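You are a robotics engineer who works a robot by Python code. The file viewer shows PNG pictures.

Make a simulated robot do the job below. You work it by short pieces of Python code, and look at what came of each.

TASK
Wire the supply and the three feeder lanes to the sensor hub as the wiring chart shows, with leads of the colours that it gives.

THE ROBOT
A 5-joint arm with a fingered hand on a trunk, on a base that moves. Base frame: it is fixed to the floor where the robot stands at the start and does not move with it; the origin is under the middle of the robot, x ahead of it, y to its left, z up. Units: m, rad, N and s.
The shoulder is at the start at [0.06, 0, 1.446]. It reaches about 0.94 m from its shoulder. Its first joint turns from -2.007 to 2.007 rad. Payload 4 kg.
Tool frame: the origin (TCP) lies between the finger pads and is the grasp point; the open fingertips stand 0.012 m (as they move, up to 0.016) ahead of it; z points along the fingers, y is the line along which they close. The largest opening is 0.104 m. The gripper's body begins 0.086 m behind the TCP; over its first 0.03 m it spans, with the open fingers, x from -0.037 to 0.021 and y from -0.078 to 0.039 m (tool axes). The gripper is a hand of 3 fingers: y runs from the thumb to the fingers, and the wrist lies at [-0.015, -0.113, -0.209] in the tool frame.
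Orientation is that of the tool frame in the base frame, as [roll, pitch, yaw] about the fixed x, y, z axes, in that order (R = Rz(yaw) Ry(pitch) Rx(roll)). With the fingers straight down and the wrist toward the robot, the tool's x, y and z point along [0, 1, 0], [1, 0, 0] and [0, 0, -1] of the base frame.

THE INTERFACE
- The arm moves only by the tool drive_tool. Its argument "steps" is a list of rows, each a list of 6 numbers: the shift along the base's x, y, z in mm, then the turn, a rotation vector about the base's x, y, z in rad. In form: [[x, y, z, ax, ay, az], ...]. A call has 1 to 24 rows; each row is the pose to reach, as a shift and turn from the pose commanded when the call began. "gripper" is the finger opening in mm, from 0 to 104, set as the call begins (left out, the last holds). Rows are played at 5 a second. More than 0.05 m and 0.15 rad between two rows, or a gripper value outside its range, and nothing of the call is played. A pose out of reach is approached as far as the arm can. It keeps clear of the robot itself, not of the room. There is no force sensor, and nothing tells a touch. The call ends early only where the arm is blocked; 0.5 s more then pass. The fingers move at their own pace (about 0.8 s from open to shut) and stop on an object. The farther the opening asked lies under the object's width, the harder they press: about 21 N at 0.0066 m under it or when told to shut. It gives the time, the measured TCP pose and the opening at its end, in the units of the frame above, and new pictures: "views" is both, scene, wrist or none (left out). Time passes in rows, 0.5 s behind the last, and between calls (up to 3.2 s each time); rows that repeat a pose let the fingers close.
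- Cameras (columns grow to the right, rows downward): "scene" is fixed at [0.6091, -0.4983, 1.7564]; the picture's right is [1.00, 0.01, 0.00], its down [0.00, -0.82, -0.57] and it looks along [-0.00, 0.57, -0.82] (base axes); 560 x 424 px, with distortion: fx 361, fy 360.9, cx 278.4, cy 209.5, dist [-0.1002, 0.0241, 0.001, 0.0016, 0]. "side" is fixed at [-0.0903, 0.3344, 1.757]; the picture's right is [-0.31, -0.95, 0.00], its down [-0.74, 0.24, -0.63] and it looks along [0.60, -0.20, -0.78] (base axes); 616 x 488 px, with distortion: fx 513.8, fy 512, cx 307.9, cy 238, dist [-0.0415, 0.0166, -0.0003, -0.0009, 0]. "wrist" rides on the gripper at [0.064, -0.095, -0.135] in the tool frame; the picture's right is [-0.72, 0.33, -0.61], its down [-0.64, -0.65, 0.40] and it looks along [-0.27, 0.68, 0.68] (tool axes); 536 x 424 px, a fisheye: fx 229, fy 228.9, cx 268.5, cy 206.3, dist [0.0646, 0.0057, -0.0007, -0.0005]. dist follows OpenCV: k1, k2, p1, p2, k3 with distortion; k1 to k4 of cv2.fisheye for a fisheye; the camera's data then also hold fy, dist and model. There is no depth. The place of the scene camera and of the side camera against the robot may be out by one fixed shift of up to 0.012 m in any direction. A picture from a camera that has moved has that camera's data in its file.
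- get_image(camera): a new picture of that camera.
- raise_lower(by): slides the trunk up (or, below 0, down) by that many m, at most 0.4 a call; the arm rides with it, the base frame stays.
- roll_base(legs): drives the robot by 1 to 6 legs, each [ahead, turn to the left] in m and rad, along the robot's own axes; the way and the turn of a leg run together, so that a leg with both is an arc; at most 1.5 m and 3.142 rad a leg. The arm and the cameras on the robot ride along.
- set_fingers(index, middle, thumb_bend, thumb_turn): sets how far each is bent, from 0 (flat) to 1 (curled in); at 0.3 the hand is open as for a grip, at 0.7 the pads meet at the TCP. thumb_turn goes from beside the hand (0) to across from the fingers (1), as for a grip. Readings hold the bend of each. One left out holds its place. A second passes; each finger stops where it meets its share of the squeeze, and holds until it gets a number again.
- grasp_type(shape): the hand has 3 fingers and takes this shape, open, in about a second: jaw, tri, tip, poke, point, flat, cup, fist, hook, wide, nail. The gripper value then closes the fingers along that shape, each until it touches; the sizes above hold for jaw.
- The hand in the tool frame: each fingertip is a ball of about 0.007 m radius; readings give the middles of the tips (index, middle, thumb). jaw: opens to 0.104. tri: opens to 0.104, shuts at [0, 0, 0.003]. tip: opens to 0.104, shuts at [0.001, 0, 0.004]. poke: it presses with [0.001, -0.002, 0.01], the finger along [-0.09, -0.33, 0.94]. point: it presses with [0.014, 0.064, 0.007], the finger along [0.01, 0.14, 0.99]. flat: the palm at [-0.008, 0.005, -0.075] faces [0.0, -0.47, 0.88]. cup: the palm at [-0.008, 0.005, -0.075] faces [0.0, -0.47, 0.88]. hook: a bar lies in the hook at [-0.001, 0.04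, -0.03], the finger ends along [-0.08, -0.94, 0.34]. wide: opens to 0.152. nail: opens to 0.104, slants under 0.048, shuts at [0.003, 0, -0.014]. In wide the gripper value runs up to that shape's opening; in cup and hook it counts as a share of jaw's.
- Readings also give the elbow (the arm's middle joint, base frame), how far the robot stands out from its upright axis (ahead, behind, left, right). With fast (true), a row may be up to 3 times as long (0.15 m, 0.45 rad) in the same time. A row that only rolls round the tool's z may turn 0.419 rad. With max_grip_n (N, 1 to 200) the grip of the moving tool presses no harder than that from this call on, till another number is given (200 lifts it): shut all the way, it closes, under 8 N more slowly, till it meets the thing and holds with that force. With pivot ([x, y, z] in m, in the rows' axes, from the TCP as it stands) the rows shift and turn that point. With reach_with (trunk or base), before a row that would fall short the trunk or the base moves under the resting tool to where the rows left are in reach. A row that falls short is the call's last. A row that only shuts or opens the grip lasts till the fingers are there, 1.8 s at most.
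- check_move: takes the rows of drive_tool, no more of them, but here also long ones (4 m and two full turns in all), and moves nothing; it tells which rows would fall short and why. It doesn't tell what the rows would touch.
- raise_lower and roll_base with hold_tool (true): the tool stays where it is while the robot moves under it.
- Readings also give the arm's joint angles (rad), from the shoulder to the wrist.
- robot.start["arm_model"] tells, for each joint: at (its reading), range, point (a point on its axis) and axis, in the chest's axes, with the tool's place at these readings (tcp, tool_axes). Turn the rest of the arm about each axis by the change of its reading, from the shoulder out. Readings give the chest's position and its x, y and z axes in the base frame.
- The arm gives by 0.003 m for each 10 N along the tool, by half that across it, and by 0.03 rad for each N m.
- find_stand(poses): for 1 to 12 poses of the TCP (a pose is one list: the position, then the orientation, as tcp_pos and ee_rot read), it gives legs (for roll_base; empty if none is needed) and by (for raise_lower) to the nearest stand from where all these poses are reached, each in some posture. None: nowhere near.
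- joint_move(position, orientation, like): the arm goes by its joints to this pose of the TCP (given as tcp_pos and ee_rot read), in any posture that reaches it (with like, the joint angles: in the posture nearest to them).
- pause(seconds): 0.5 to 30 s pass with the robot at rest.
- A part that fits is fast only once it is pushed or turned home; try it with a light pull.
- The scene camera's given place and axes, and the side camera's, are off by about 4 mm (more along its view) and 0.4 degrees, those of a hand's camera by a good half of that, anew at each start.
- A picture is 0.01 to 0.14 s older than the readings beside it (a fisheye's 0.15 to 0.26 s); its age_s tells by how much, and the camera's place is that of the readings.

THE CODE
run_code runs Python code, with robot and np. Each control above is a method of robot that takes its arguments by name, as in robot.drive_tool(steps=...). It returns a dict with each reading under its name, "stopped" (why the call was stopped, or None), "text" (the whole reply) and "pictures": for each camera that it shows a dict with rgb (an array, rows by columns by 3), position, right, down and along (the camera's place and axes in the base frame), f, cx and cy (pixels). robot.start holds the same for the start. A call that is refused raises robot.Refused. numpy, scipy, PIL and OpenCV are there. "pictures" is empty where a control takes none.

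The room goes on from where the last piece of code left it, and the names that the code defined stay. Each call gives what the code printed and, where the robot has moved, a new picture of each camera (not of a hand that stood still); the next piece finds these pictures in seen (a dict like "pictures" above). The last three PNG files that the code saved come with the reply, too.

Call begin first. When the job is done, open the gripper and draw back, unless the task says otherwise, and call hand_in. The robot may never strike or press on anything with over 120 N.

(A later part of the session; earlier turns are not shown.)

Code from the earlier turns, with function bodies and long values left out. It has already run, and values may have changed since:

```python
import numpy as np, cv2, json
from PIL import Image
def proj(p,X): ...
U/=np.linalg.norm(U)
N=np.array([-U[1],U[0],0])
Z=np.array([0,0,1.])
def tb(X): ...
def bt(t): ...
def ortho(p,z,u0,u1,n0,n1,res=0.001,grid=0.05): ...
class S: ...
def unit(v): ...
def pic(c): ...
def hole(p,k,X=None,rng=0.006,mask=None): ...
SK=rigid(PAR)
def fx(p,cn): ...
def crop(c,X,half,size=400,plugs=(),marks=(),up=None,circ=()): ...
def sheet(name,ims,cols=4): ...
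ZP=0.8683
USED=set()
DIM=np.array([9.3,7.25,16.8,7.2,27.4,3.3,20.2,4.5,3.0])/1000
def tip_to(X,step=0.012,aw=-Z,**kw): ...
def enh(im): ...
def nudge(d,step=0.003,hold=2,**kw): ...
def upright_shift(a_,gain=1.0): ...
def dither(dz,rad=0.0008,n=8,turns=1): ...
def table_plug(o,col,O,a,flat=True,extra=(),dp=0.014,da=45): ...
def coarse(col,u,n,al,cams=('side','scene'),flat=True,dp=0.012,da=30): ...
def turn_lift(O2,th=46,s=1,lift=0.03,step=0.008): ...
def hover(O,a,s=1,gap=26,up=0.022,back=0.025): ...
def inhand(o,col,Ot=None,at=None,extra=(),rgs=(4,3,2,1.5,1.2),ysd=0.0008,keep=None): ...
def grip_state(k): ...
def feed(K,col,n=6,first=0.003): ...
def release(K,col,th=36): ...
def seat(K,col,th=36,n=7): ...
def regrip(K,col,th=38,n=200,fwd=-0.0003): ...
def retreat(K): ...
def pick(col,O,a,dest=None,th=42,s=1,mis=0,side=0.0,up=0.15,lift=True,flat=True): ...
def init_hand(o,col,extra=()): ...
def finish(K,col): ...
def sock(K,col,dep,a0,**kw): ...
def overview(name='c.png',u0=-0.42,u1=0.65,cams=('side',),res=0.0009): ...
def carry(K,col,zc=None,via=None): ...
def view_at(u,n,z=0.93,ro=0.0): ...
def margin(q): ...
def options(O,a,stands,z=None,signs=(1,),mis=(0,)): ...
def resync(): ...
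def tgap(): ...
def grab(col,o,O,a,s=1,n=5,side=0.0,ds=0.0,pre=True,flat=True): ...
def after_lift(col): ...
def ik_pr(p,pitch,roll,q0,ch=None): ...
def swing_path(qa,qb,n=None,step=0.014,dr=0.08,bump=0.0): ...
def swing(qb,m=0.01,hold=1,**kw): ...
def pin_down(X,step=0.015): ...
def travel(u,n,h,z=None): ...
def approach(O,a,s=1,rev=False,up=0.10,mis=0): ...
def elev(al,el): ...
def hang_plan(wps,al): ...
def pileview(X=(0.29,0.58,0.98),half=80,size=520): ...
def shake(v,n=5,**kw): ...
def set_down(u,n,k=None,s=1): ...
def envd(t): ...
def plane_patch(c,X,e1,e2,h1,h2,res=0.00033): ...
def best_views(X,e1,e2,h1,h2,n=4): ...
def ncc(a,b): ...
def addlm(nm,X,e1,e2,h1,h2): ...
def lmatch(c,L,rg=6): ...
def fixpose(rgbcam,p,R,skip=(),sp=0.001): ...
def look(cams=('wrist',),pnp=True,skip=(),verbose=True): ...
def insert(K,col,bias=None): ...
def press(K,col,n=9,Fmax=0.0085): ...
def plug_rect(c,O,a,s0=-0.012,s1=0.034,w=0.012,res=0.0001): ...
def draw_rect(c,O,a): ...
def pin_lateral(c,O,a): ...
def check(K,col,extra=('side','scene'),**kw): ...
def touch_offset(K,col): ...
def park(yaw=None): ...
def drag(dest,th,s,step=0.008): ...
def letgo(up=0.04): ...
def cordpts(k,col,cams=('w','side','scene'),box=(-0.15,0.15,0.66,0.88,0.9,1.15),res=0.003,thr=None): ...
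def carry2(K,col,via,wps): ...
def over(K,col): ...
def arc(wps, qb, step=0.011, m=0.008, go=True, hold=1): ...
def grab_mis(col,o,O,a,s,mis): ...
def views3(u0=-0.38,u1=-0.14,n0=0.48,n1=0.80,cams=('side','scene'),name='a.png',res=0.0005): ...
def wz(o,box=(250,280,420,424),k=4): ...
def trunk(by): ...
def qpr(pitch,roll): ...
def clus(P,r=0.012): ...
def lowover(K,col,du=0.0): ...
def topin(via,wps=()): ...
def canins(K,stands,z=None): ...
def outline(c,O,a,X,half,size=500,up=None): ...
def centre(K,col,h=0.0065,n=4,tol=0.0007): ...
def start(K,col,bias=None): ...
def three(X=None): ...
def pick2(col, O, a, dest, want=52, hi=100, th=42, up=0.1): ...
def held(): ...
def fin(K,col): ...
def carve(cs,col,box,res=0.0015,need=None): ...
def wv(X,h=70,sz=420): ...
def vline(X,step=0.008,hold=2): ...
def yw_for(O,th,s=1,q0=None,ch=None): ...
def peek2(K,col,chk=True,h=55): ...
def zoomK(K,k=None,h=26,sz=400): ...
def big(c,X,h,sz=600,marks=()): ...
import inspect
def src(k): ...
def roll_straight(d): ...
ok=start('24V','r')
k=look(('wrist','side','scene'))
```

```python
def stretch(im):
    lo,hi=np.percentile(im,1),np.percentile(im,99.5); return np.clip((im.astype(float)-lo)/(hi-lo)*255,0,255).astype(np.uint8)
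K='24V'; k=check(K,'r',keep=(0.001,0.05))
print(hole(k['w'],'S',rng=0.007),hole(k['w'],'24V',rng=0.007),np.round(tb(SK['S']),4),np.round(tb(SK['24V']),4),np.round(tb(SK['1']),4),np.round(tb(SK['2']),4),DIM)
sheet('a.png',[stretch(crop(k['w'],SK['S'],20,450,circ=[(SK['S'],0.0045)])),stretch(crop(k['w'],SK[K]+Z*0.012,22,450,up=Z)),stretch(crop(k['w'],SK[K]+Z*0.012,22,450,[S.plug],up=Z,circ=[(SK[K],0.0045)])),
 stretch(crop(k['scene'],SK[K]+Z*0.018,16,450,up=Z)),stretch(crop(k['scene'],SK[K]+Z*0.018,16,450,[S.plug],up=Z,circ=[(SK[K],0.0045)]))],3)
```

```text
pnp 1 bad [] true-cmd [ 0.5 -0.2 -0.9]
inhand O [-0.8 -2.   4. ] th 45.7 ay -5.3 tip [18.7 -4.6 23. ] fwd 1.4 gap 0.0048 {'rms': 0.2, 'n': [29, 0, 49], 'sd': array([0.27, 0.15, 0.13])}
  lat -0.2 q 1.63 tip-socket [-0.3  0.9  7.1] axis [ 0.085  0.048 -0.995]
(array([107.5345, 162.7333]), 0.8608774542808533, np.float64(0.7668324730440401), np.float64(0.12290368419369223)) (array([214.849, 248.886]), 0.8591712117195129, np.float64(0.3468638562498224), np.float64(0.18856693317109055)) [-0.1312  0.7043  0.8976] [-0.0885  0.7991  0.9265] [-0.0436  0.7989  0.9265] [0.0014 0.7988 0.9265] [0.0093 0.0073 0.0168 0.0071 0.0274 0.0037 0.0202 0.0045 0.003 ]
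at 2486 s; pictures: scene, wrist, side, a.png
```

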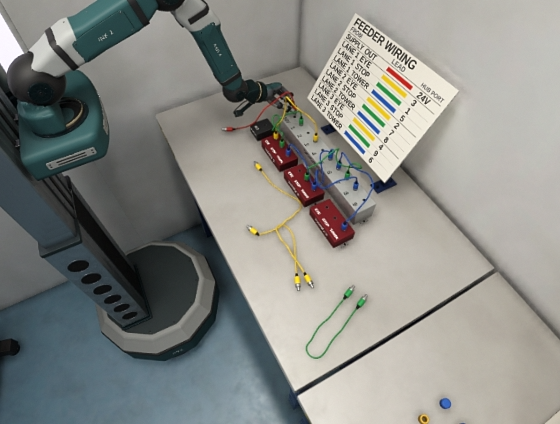

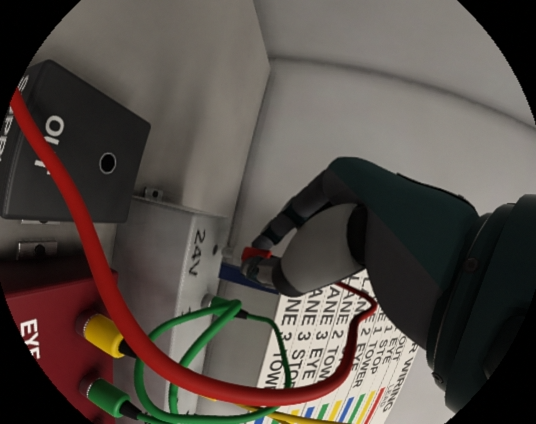

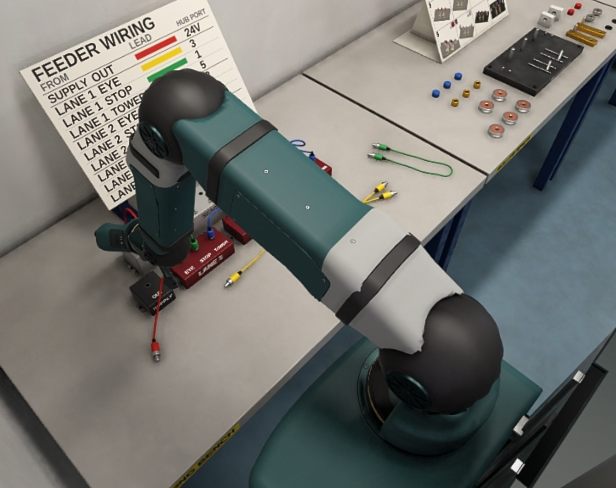

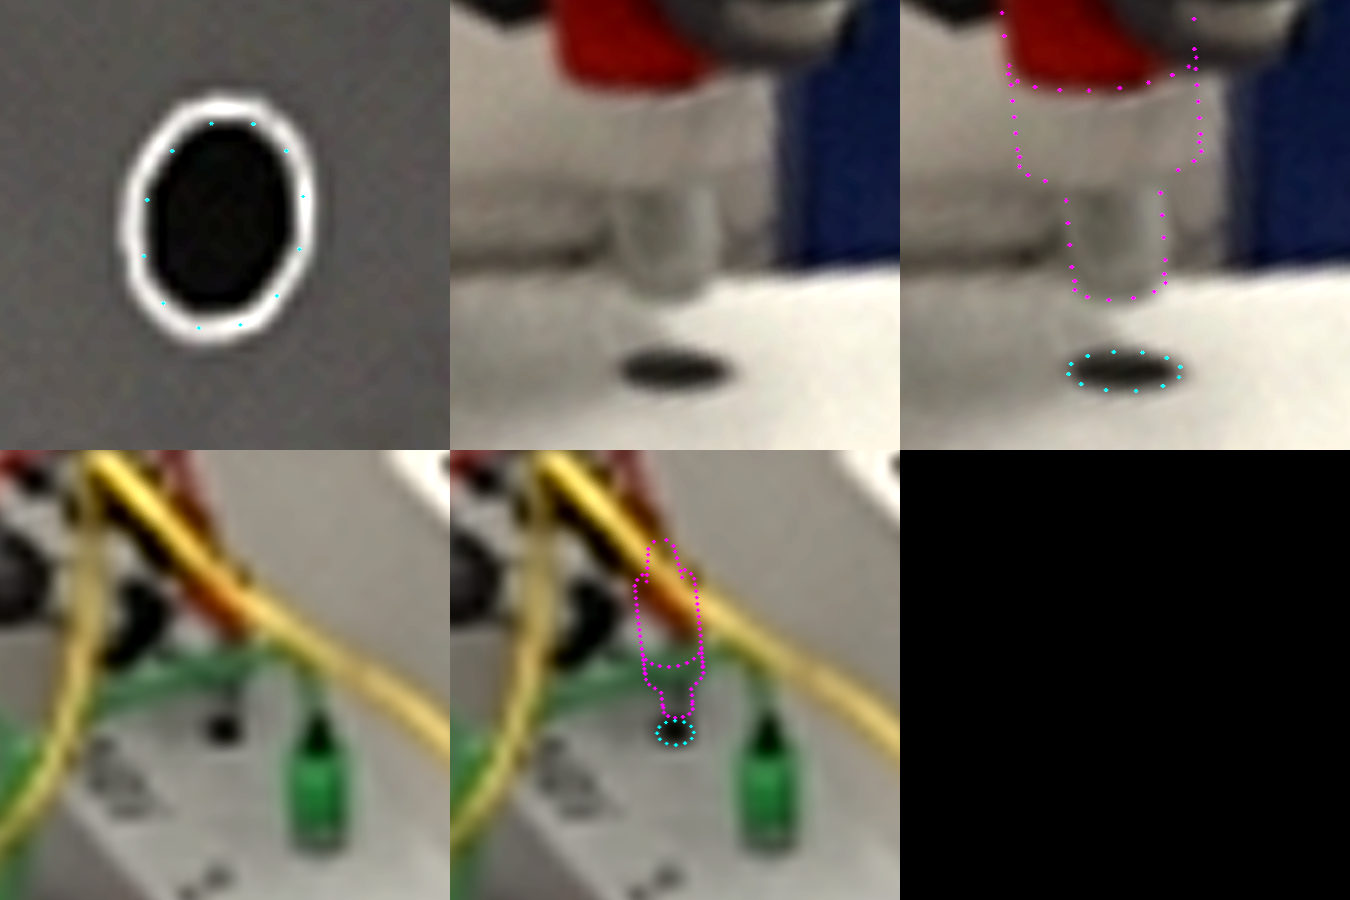

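```python
nudge(Z*0.02,step=0.008,hold=0); tip_to(bt([-0.135,0.765,0.965]),0.01,hold=0); tip_to(bt([-0.15,0.69,0.955]),0.01,hold=3); held()
k=look(('wrist','side','scene')); inhand(k,'r',extra=('side','scene'),keep=(0.002,0.08),rgs=(4,3,2,1.5)); 
X=S.plug[0]; sheet('a.png',[stretch(crop(k[c],X,h,450,P,up=Z)) for P in ([],[S.plug]) for c,h in (('w',30),('scene',16),('side',22))],3)
```

```text
pnp 6 bad ['f1S-18'] true-cmd [-0.5  1.6 -0. ]
inhand O [-0.6 -3.1  4.3] th 45.7 ay -5.5 tip [18.9 -5.7 23.3] fwd 1.1 gap 0.0006 {'rms': 0.23, 'n': [45, 0, 58], 'sd': array([0.26, 0.15, 0.14])}
at 2491 s; pictures: scene, wrist, side, a.png
```

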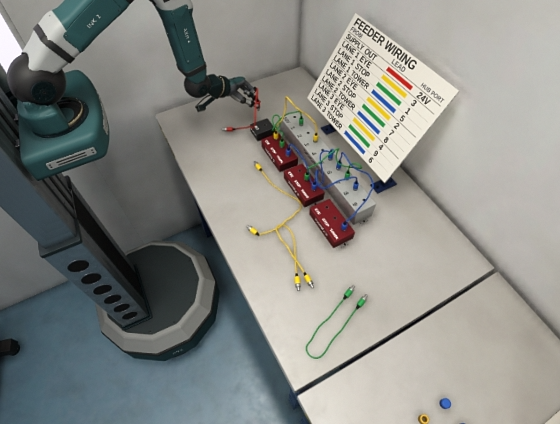

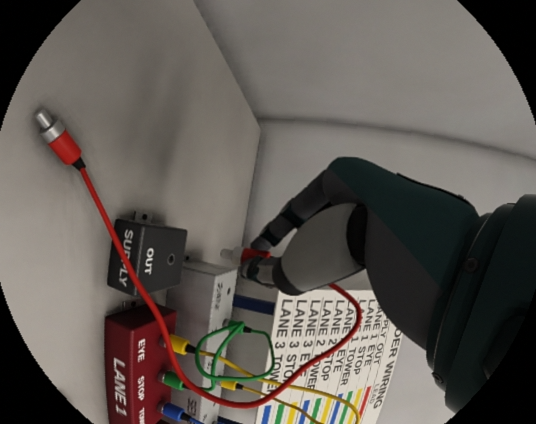

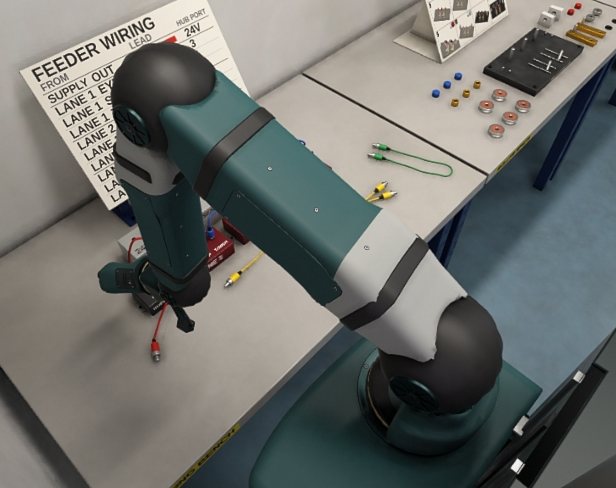

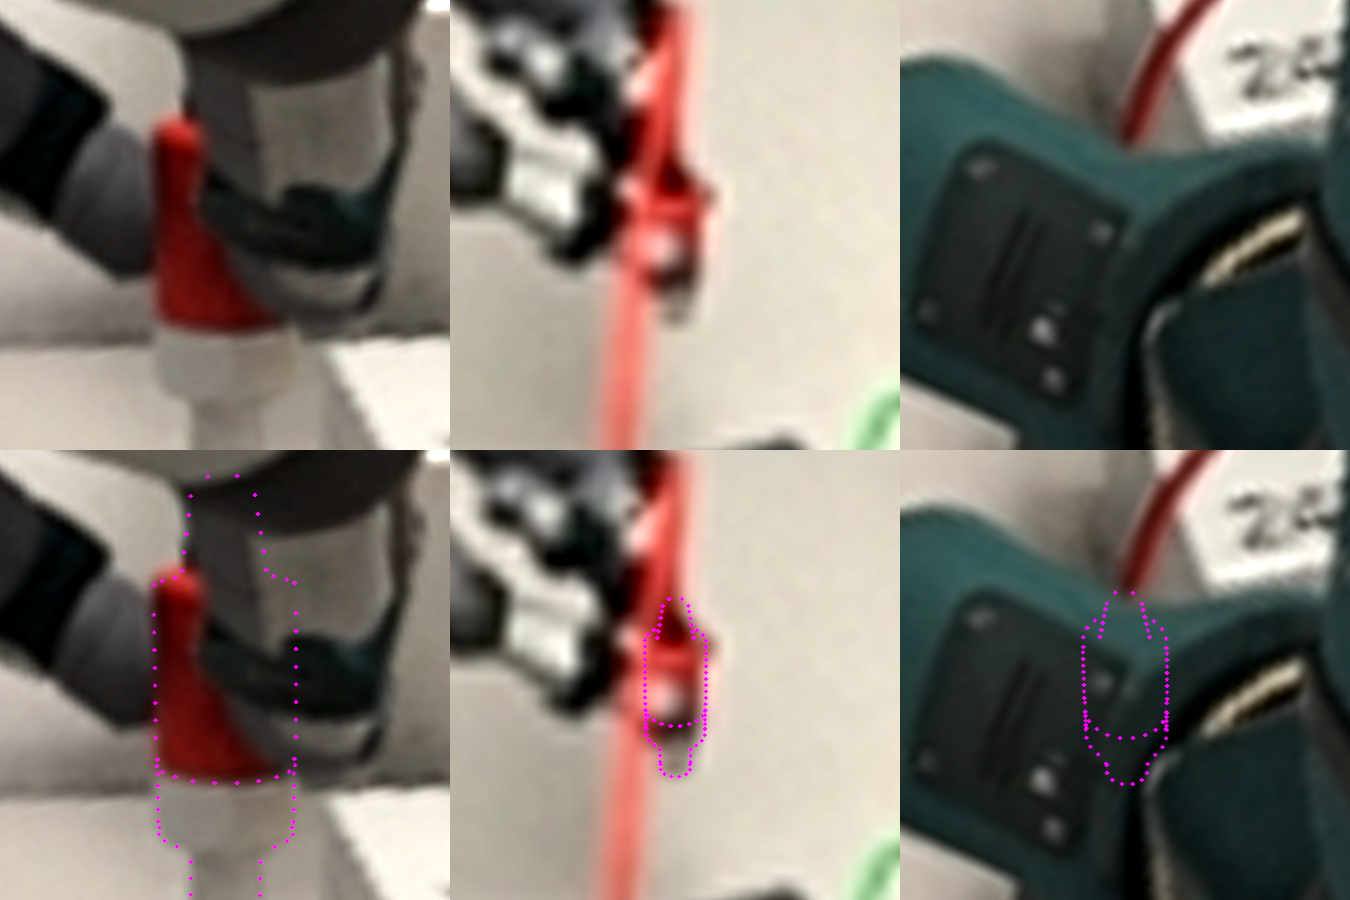

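```python
s_=inspect.getsource(fixpose).replace("(0.94 if k!='S' else 0.88)","THR.get(k,0.94)")
THR={'S':0.82,'24V':0.82}; exec(s_)
tip_to(bt([-0.135,0.765,0.965]),0.01,hold=0); tip_to(SK[K]+Z*0.025,0.008,hold=0); tip_to(SK[K]+Z*0.0065,0.005,hold=3); held()
k=check(K,'r',extra=(),keep=(0.0006,0.03)); print([o_[0] for o_ in k['ob']],S.rs)
def mag(K,k=None):
    k=k or look(('wrist','scene'),verbose=False)
    if 'scene' not in k: k['scene']=fx(pic('scene'),'scene')
    return [stretch(crop(k['w'],SK[K]+Z*0.009,20,400,up=Z)),stretch(crop(k['w'],SK[K]+Z*0.009,20,400,[S.plug],up=Z,circ=[(SK[K],0.0045)])),stretch(crop(k['scene'],SK[K]+Z*0.012,11,400,up=Z)),stretch(crop(k['scene'],SK[K]+Z*0.012,11,400,[S.plug],up=Z,circ=[(SK[K],0.0045)]))]
sheet('a.png',mag(K,k),4)
```

```text
pnp 4 bad [] true-cmd [ 0.3  0.1 -0.1]
inhand O [-0.9 -3.   4.4] th 44.4 ay -6.3 tip [18.2 -6.1 23.9] fwd 1.5 gap 0.0006 {'rms': 0.31, 'n': [48], 'sd': array([0.26, 0.12, 0.13])}
  lat 0.0 q 1.81 tip-socket [1.3 0.3 6.4] axis [ 0.029  0.    -1.   ]
['24V', '2', 'S', 't24V'] [0.439  0.065  0.0388 0.057 ]
at 2498 s; pictures: scene, wrist, side, a.png
```

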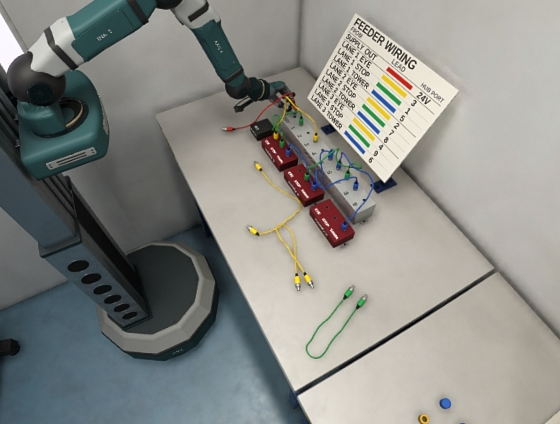

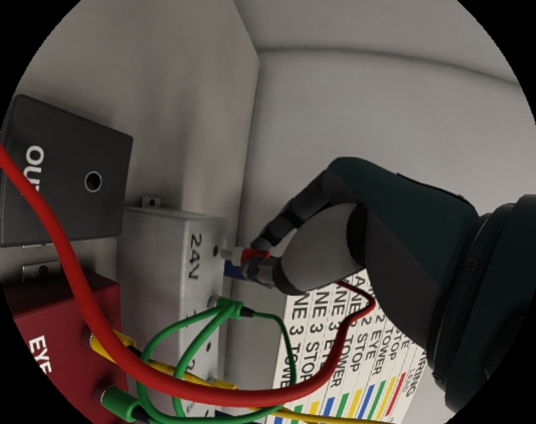

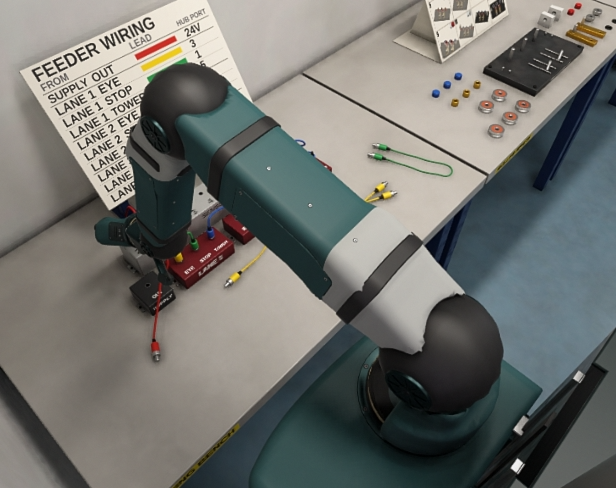

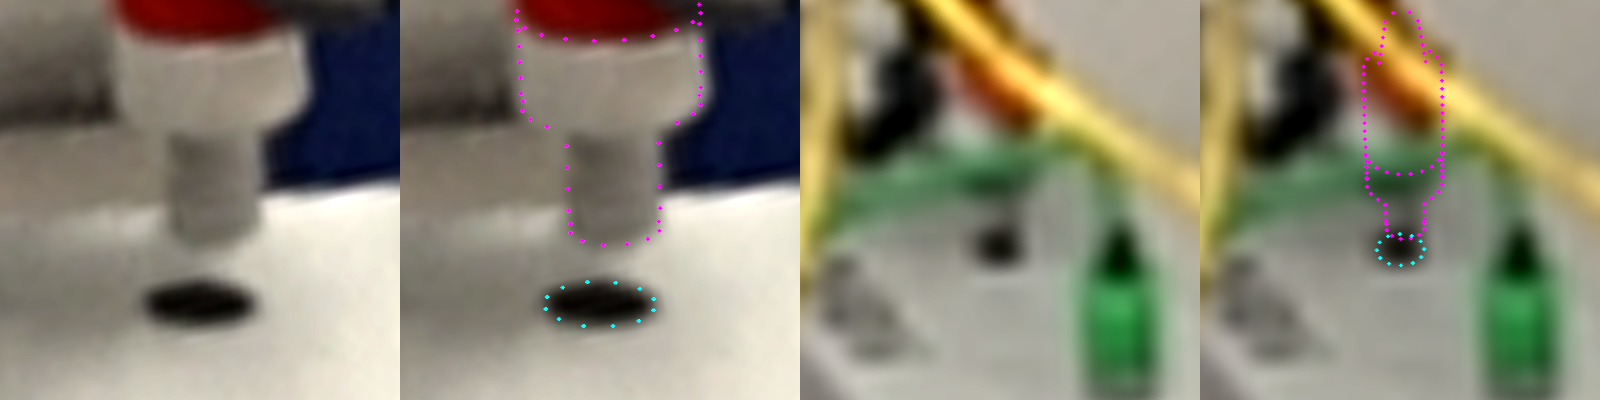

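```python
nudge(-S.d+Z*0.003,hold=3); k=check(K,'r',extra=(),keep=(0.0006,0.03)); ims=mag(K,k)
d=S.d.copy(); nudge(-d+Z*0.0012,hold=1); S.loaded=True; S.e0=S.e.copy(); z0=S.pc[2]-0.0012
dither(0.0016,0.0012); dither(0.002,0.001); S.ims=[]; a_,al,fw=sock(K,'r',0.0015,-Z); ims+=mag(K,S.k); sheet('a.png',ims,4)
```

```text
pnp 1 bad [] true-cmd [0.  0.  0.4]
inhand O [-0.9 -2.9  4.6] th 44.2 ay -6.4 tip [18.1 -6.  24.1] fwd 1.6 gap 0.0006 {'rms': 0.31, 'n': [42], 'sd': array([0.26, 0.13, 0.13])}
  lat -0.3 q 1.69 tip-socket [-0.6  0.3  3.5] axis [ 0.023  0.004 -1.   ]
 dep 1.6 lean -2,-3 give 0.4 pnp 1 al -2.3 fw 0.2 gap 0
at 2505 s; pictures: scene, wrist, side, a.png
```

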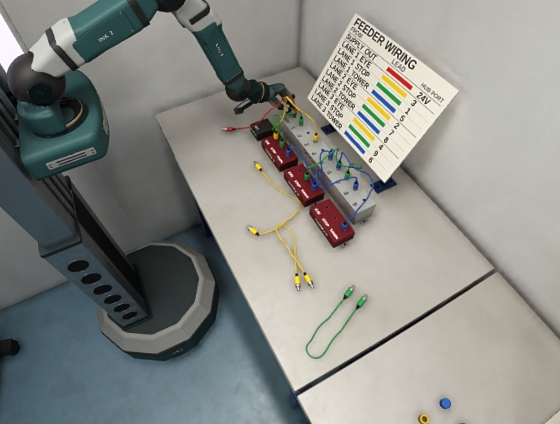

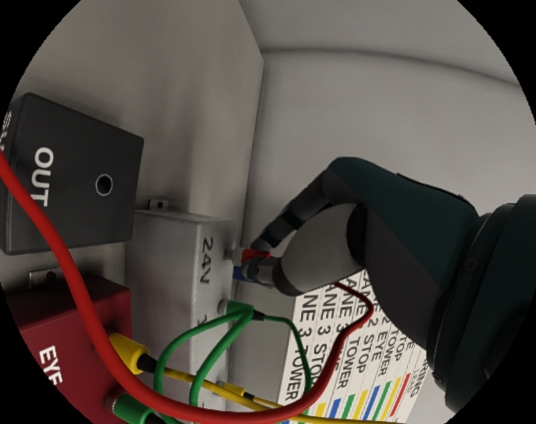

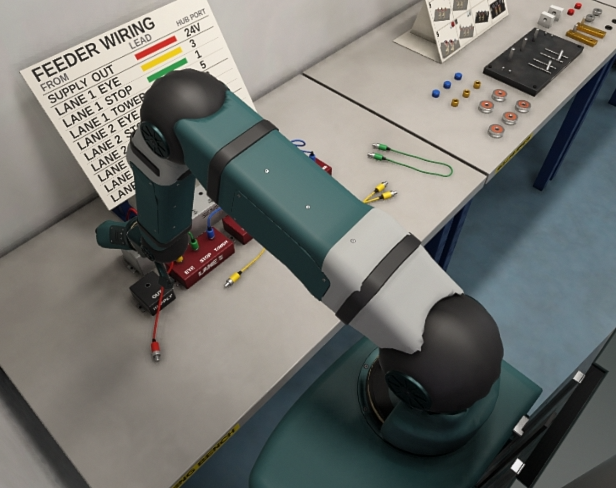

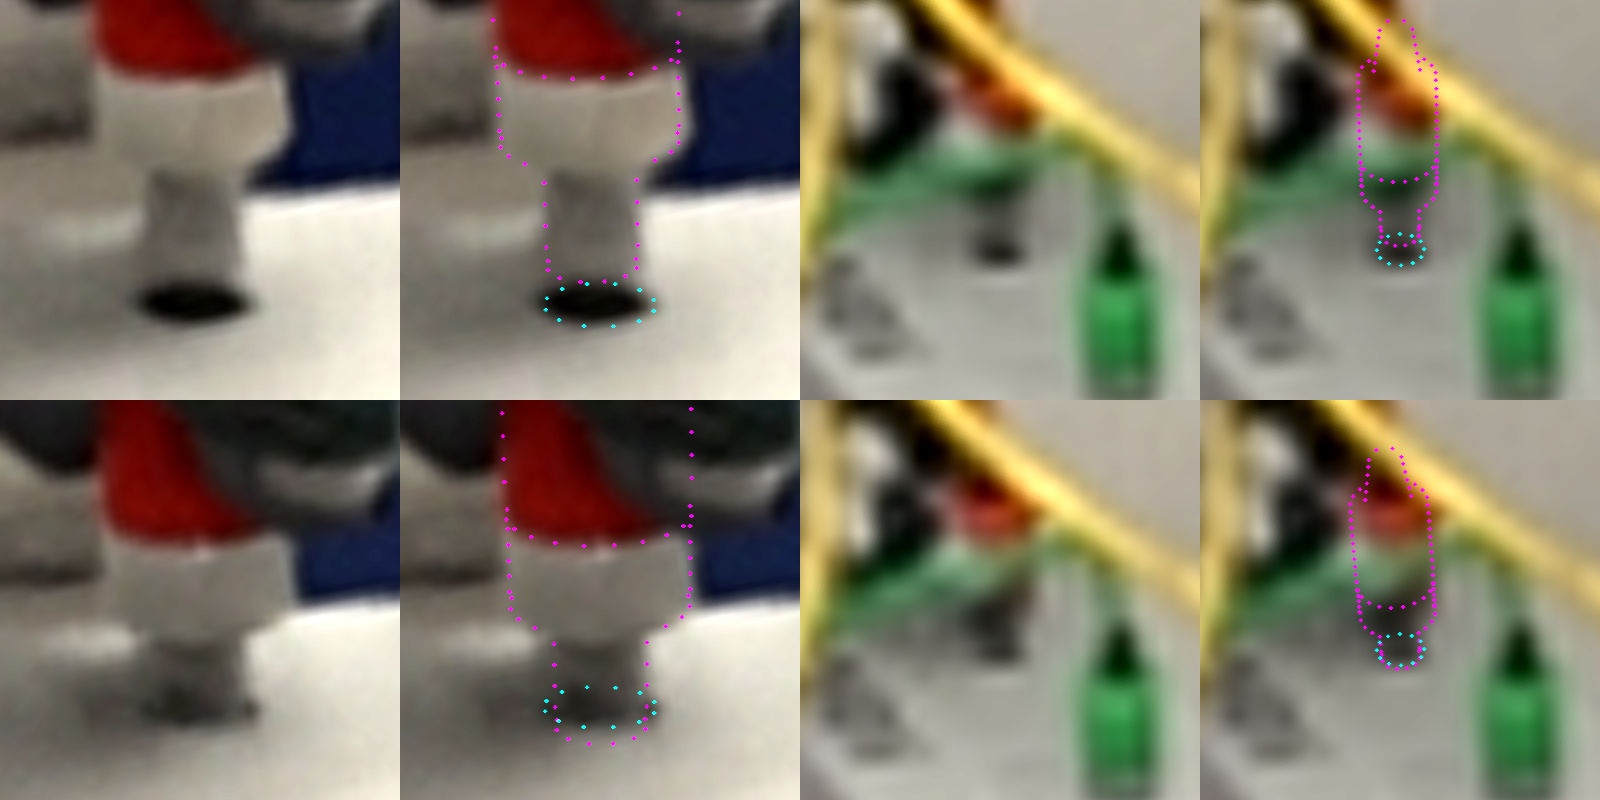

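```python
ims=[]
for i in range(3):
    if i: 
        d=upright_shift(a_,0.4); d*=min(1,0.001/(np.linalg.norm(d)+1e-9)); nudge(d,hold=0)
    dither(0.0016,0.0006); a_,al,fw=sock(K,'r',S.dep+0.001,a_,rgs=(4,3,2,1.5,1.2)); ims+=mag(K,S.k)[:2]
    if S.dep>0.0037 or S.e[2]>0.004: break
sheet('a.png',ims,4)
```

```text
dep 2.1 lean -1,-3 give 0.6 pnp 2 al -1.3 fw -0.3 gap 1
 dep 2.5 lean -1,-3 give 1.1 pnp 2 al -2.7 fw -0.5 gap 0
 dep 4.2 lean -1,-1 give 1.9 pnp 2 al -1.9 fw 0.2 gap 0
at 2514 s; pictures: scene, wrist, side, a.png
```

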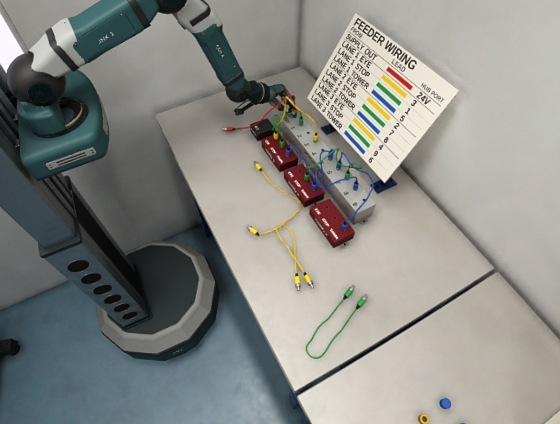

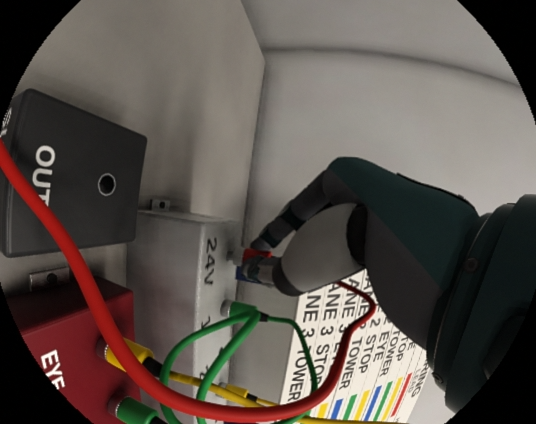

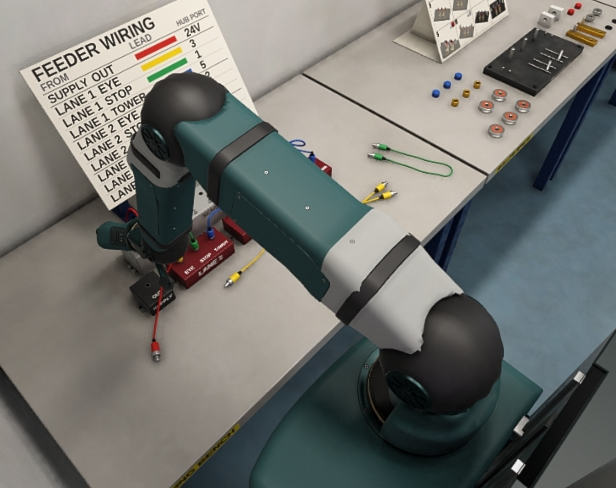

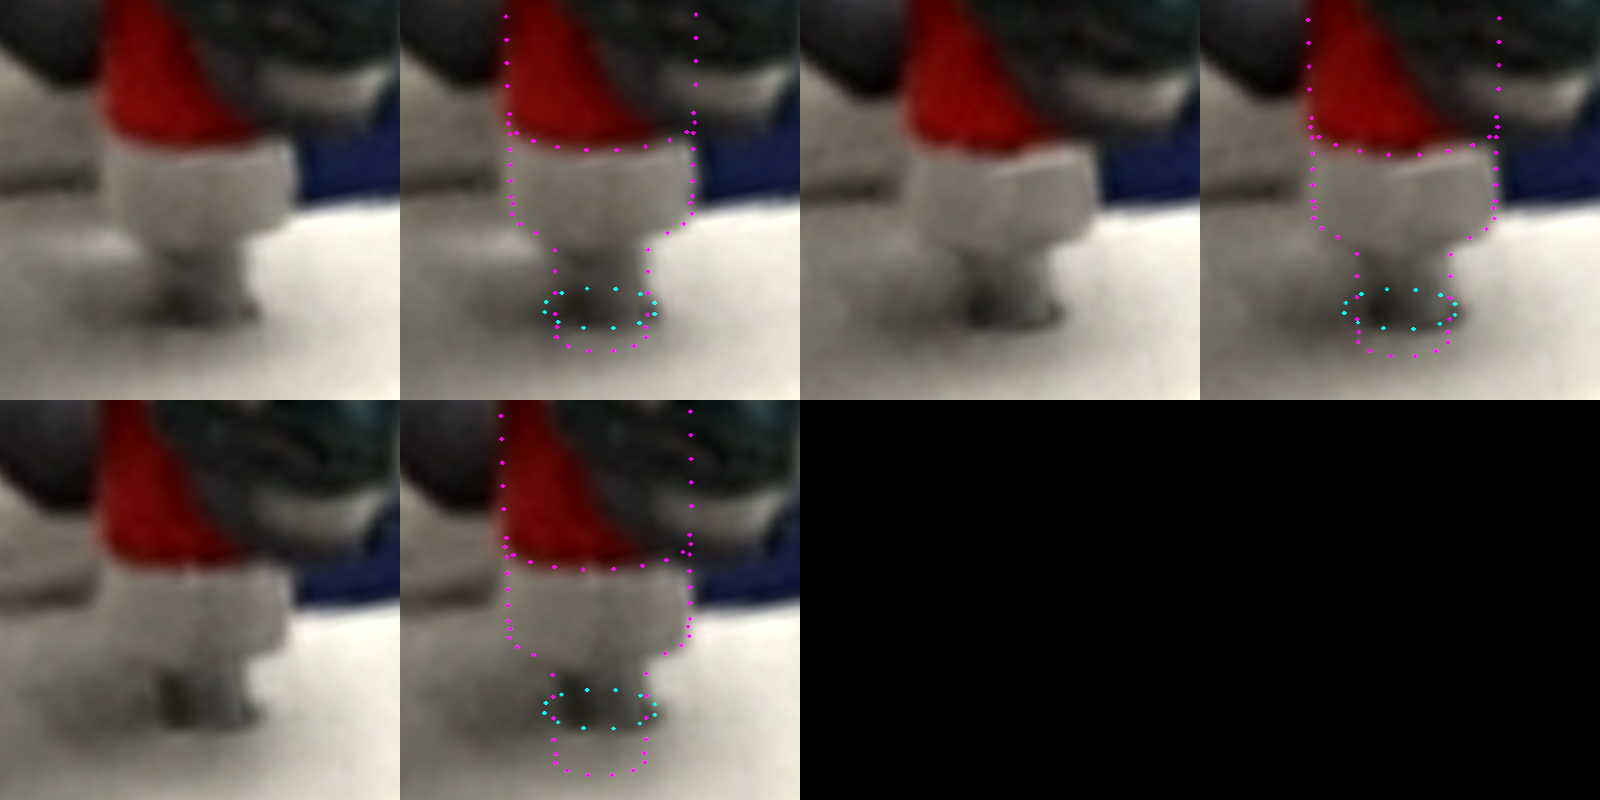

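```python
S.loaded=False; ok=fin('24V','r')
```

```text
dep 3.5 lean -1,-1 give -0.3 pnp 4 al 17.1 fw -1.5 gap 25
 dep 3.6 lean -1,-1 give -0.8 pnp 4 al 1.8 fw -1.0 gap 25
shut gap 0.0073
 dep 4.0 lean -2,0 give -1.0 pnp 4 al 2.1 fw -0.7 gap 7
 dep 3.7 lean -1,-1 give 0.8 pnp 4 al 1.5 fw -0.9 gap 7
 dep 3.9 lean -1,-0 give 2.2 pnp 4 al 1.0 fw -1.3 gap 7
 dep 4.3 lean 1,-1 give 3.3 pnp 4 al 0.9 fw -1.8 gap 7
 dep 5.0 lean -0,-0 give 4.7 pnp 4 al 0.6 fw -1.3 gap 7
 dep 5.2 lean -0,-1 give 6.1 pnp 4 al 0.1 fw -1.6 gap 7
 dep 10.0 lean 1,3 give 4.4 pnp 4 al 1.3 fw -0.3 gap 7
 dep 9.5 lean 1,1 give -0.5 pnp 5 al 23.0 fw -0.0 gap 26
SEATED 24V
at 2545 s; pictures: scene, wrist, side, b.png
```

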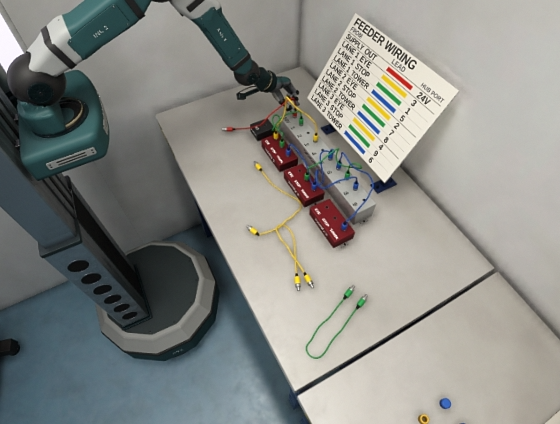

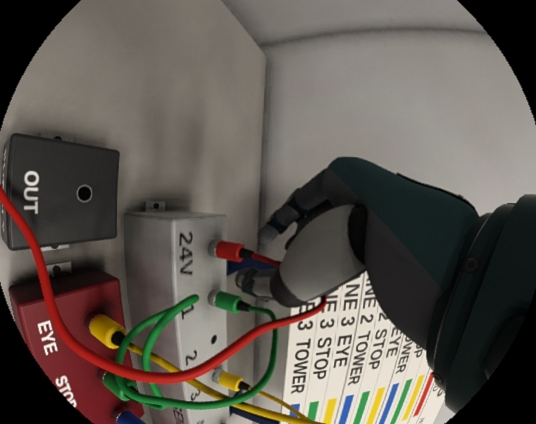

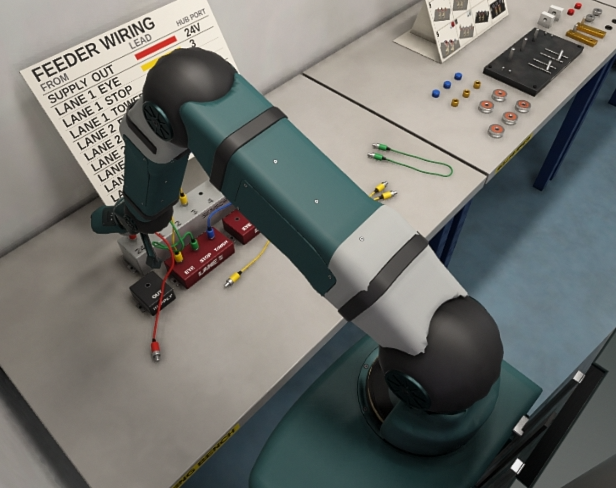

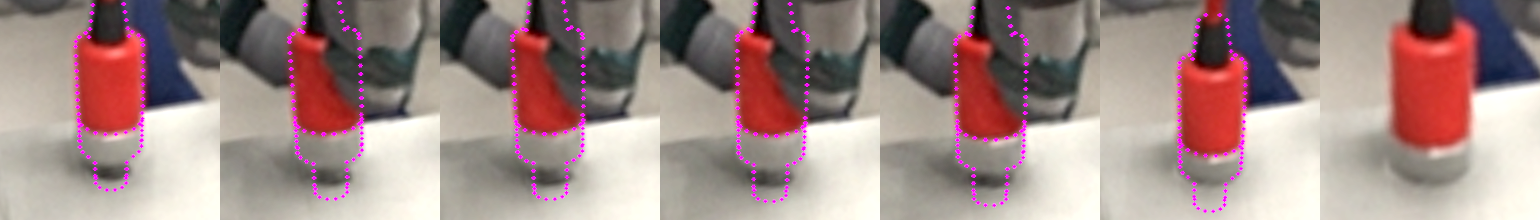

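```python
USED.add('24V'); nudge(Z*0.003-S.Rc[:,2]*0.02-unit(S.Rc[:,2]*[1,1,0])*0.015,step=0.008,hold=0); nudge(-U*0.05-N*0.03+Z*0.01,step=0.01,hold=1)
a1=three(); nudge(-U*0.02-N*0.08+Z*0.05,step=0.02,hold=1); S.K=None
sheet('a.png',a1+three(),3); print(tb(S.pc))
```

```text
[-0.1804  0.6713  1.05  ]
at 2550 s; pictures: scene, wrist, side, a.png
```

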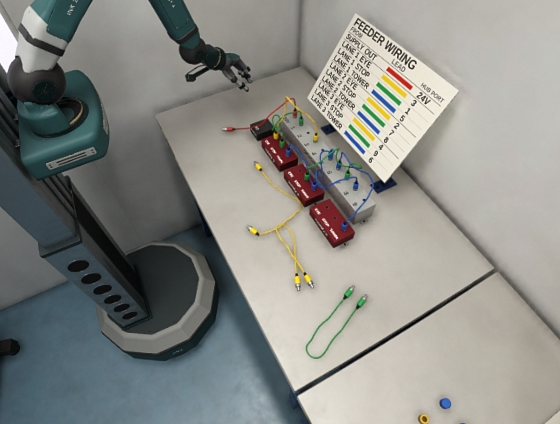

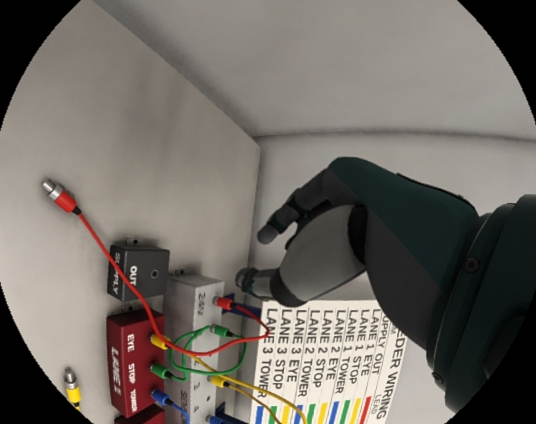

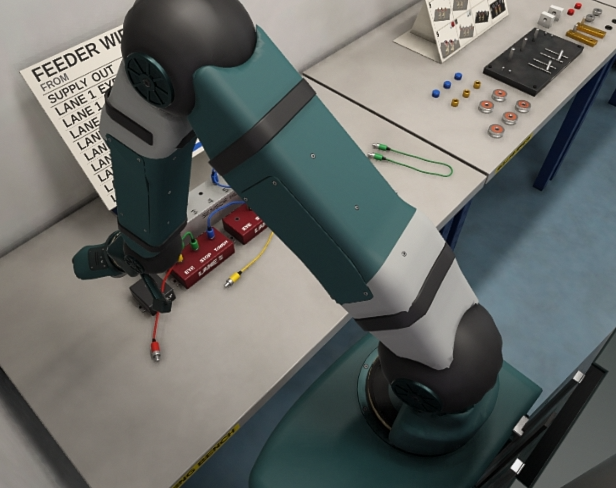

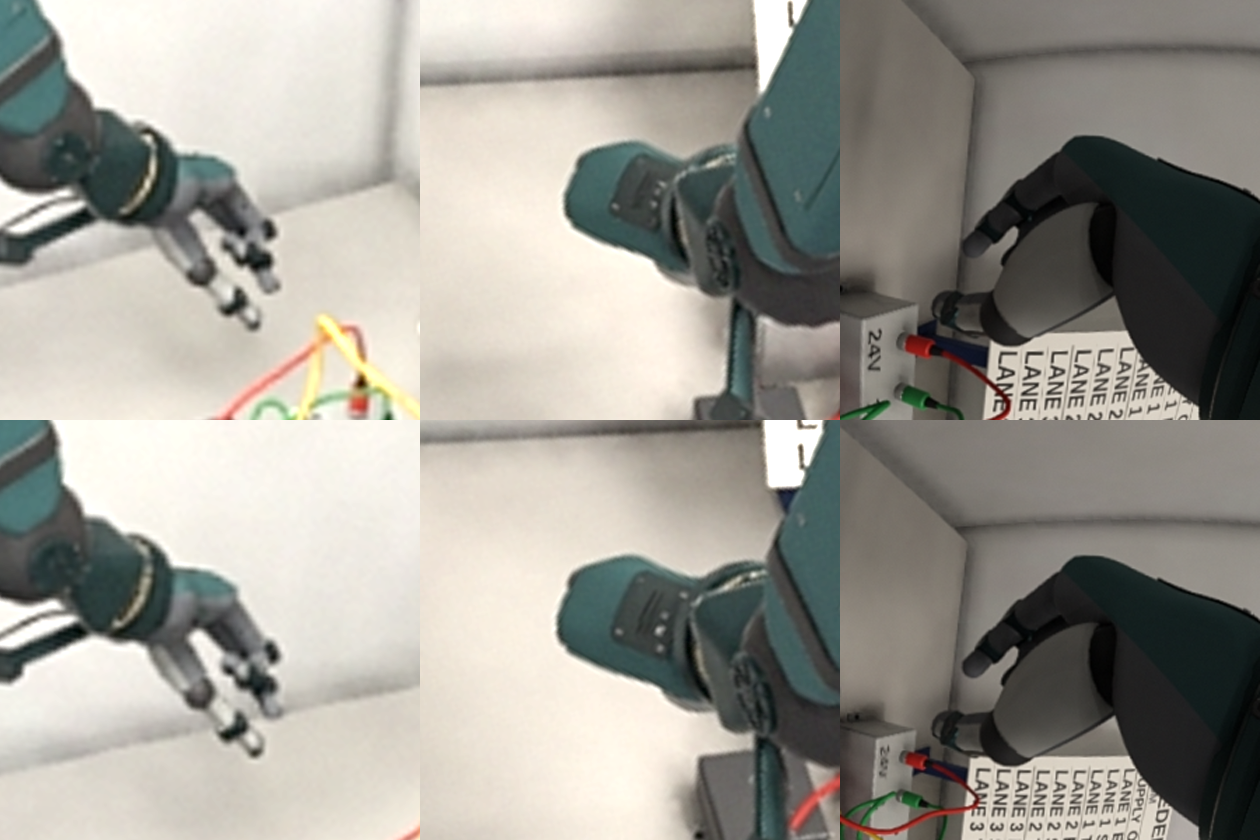

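```python
k=look(('wrist','side','scene'),verbose=False); S.side=k['side'];S.scene=k['scene']; S.w=k['w']
O,a=coarse('r',-0.205,0.572,228,cams=('side','scene','w'))
ok=pick('r',O,a,(-0.195,0.595),th=42,mis=-8,up=0.08); print(ok,tgap())
```

```text
coarse [-0.204   0.5875  0.8684] az 260 a_z -0.00 score -0.8 {'rms': 0.21, 'n': [35, 31, 24], 'sd': array([0.24, 0.13, 0.25])}
Traceback (most recent call last):
  File "code233", line 3, in <module>
    ok=pick('r',O,a,(-0.195,0.595),th=42,mis=-8,up=0.08); print(ok,tgap())
  File "code52", line 13, in pick
    ah=approach(O,a,s,mis=mis,up=up); o=hover(O,ah,s,up=0.03); O,a,c=table_plug(o,col,O,a,flat=flat,dp=0.012,da=25)
  File "code69", line 4, in approach
    s,th,q,yw=max(sols,key=lambda x_:clear(x_[2],None,2)[0]); print('  sol',round(th),desc(q))
              ~~~^^^^^^^^^^^^^^^^^^^^^^^^^^^^^^^^^^^^^^^^^^^
ValueError: max() iterable argument is empty
at 2551 s; pictures: scene, wrist, side
```

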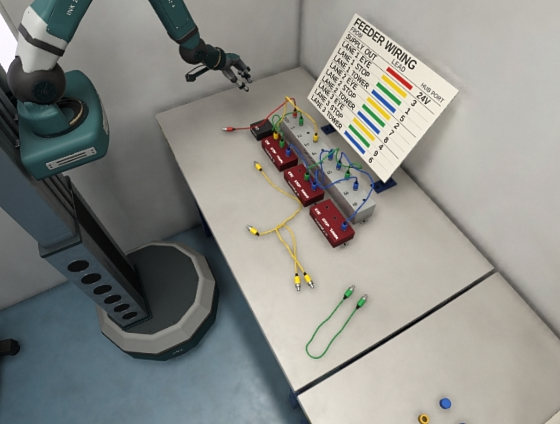

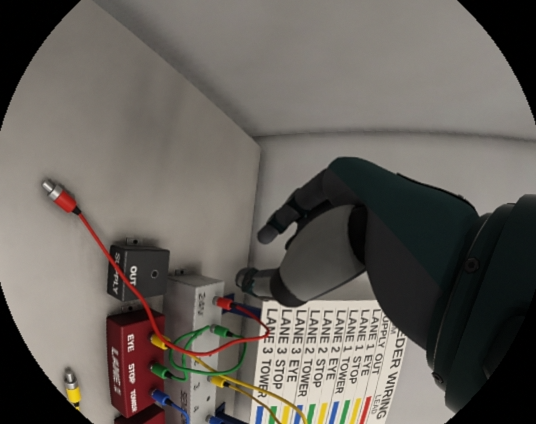

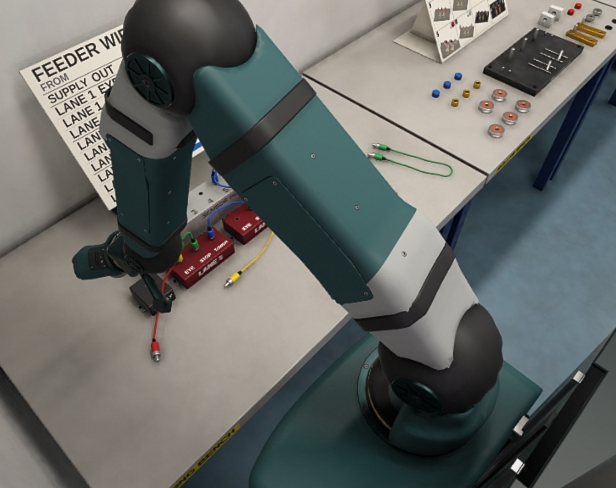

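```python
Image.fromarray(np.hstack([ortho(k[c],ZP,-0.28,-0.10,0.53,0.70,0.0004) for c in ('w','side','scene')])).save('a.png')
```

```text
at 2551 s; pictures: a.png
```

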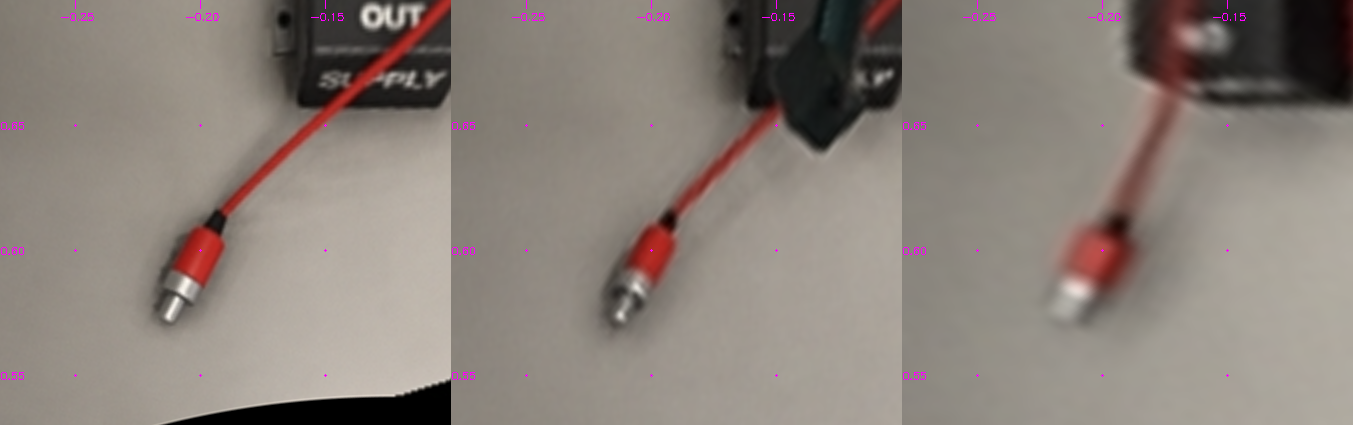

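```python
O,a=coarse('r',-0.2,0.597,245,cams=('side','scene','w'))
ok=pick('r',O,a,(-0.205,0.60),th=42,mis=-22,up=0.08); print(ok,tgap())
```

```text
coarse [-0.2012  0.5964  0.8682] az 242 a_z -0.01 score 23.1 {'rms': 0.27, 'n': [72, 62, 77], 'sd': array([0.12, 0.07, 0.22])}
  sol 110 q=[-0.3   1.12  2.06 -0.77 -0.55] psi=105 zaz=40 yaz=130 clr=(0.0179, 'table', 2)
pnp 4 bad [] true-cmd [ 0.1  1.  -0.2]
plug [-0.2013  0.5965  0.8683] az 242.1 a_z -0.001 score 10.3 {'rms': 0.19, 'n': [70], 'sd': array([0.15, 0.08, 0.1 ])}
shut gap 0.0085
lifted gap 0.003 theta 42
pnp 3 bad [] true-cmd [-0.7  0.7 -0.1]
inhand O [-2.7 -2.8  1.3] th 47.0 ay -6.6 tip [17.2 -6.  19.9] fwd -0.2 gap 0.003 {'rms': 0.32, 'n': [44, 33, 2], 'sd': array([0.37, 0.25, 0.53])}
True 0.010199999999999999
at 2574 s; pictures: scene, wrist, side, a.png
```

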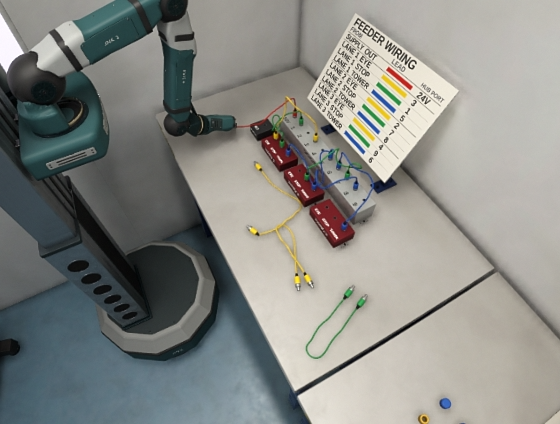

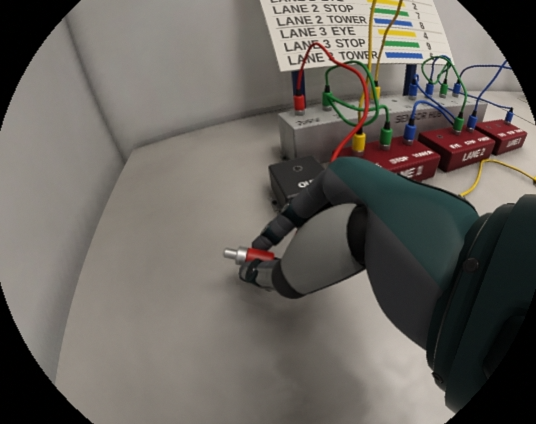

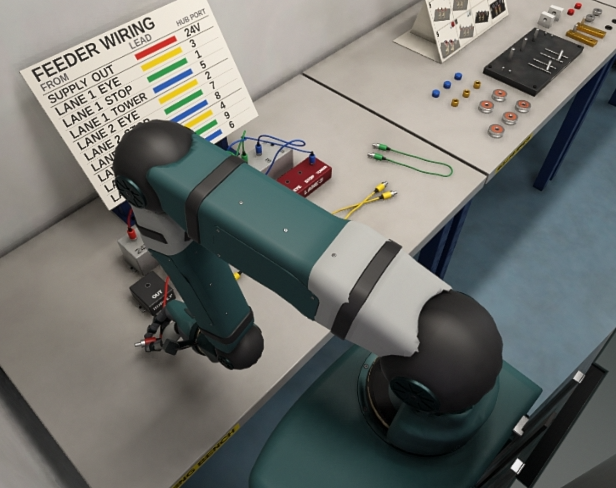

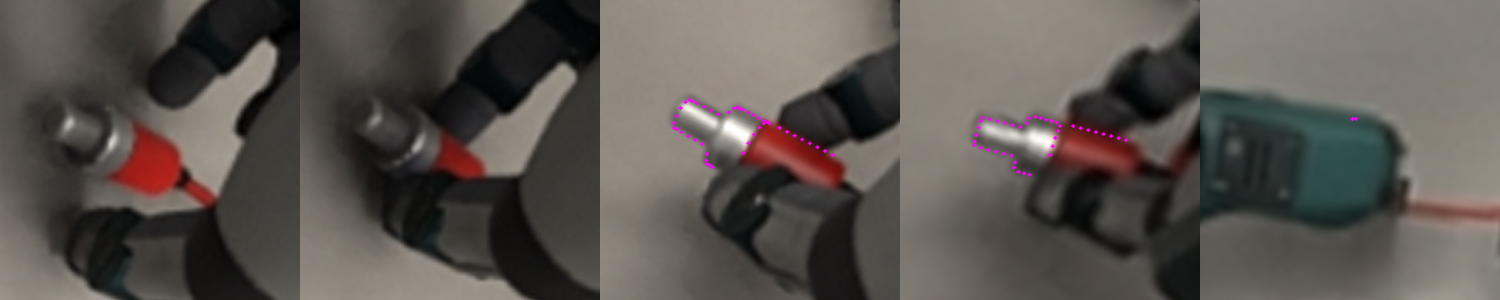

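```python
S.K='S'; topin((-0.175,0.62,0.95),[(-0.15,0.635,0.93)]); lowover('S','r'); sheet('b.png',three((-0.11,0.72,0.97)),3)
```

```text
q=[-0.27  0.99  2.28 -1.2  -0.97] psi=104 zaz=61 yaz=145 clr=(0.0974, 'lanes', 2)
pnp 6 bad [] true-cmd [-0.2  0.5  0.2]
inhand O [-2.7 -2.5  2.7] th 51.0 ay -7.5 tip [18.4 -6.1 19.8] fwd 0.5 gap 0.0015 {'rms': 0.3, 'n': [41, 3, 44], 'sd': array([0.26, 0.15, 0.15])}
  lat -0.1 q 1.92 tip-socket [ -0.9 -50.2   9.4] axis [-0.036 -0.062 -0.997]
pnp 4 bad ['f1S-18', 'fS'] true-cmd [-0.4  0.   0.8]
inhand O [-2.9 -2.3  3.2] th 50.6 ay -6.9 tip [18.1 -5.6 20.4] fwd 0.8 gap 0.0014 {'rms': 0.22, 'n': [36, 16, 33], 'sd': array([0.23, 0.13, 0.13])}
  lat 0.3 q 2.02 tip-socket [0.3 0.3 7. ] axis [ 0.009  0.01  -1.   ]
at 2589 s; pictures: scene, wrist, side, a.png, b.png
```

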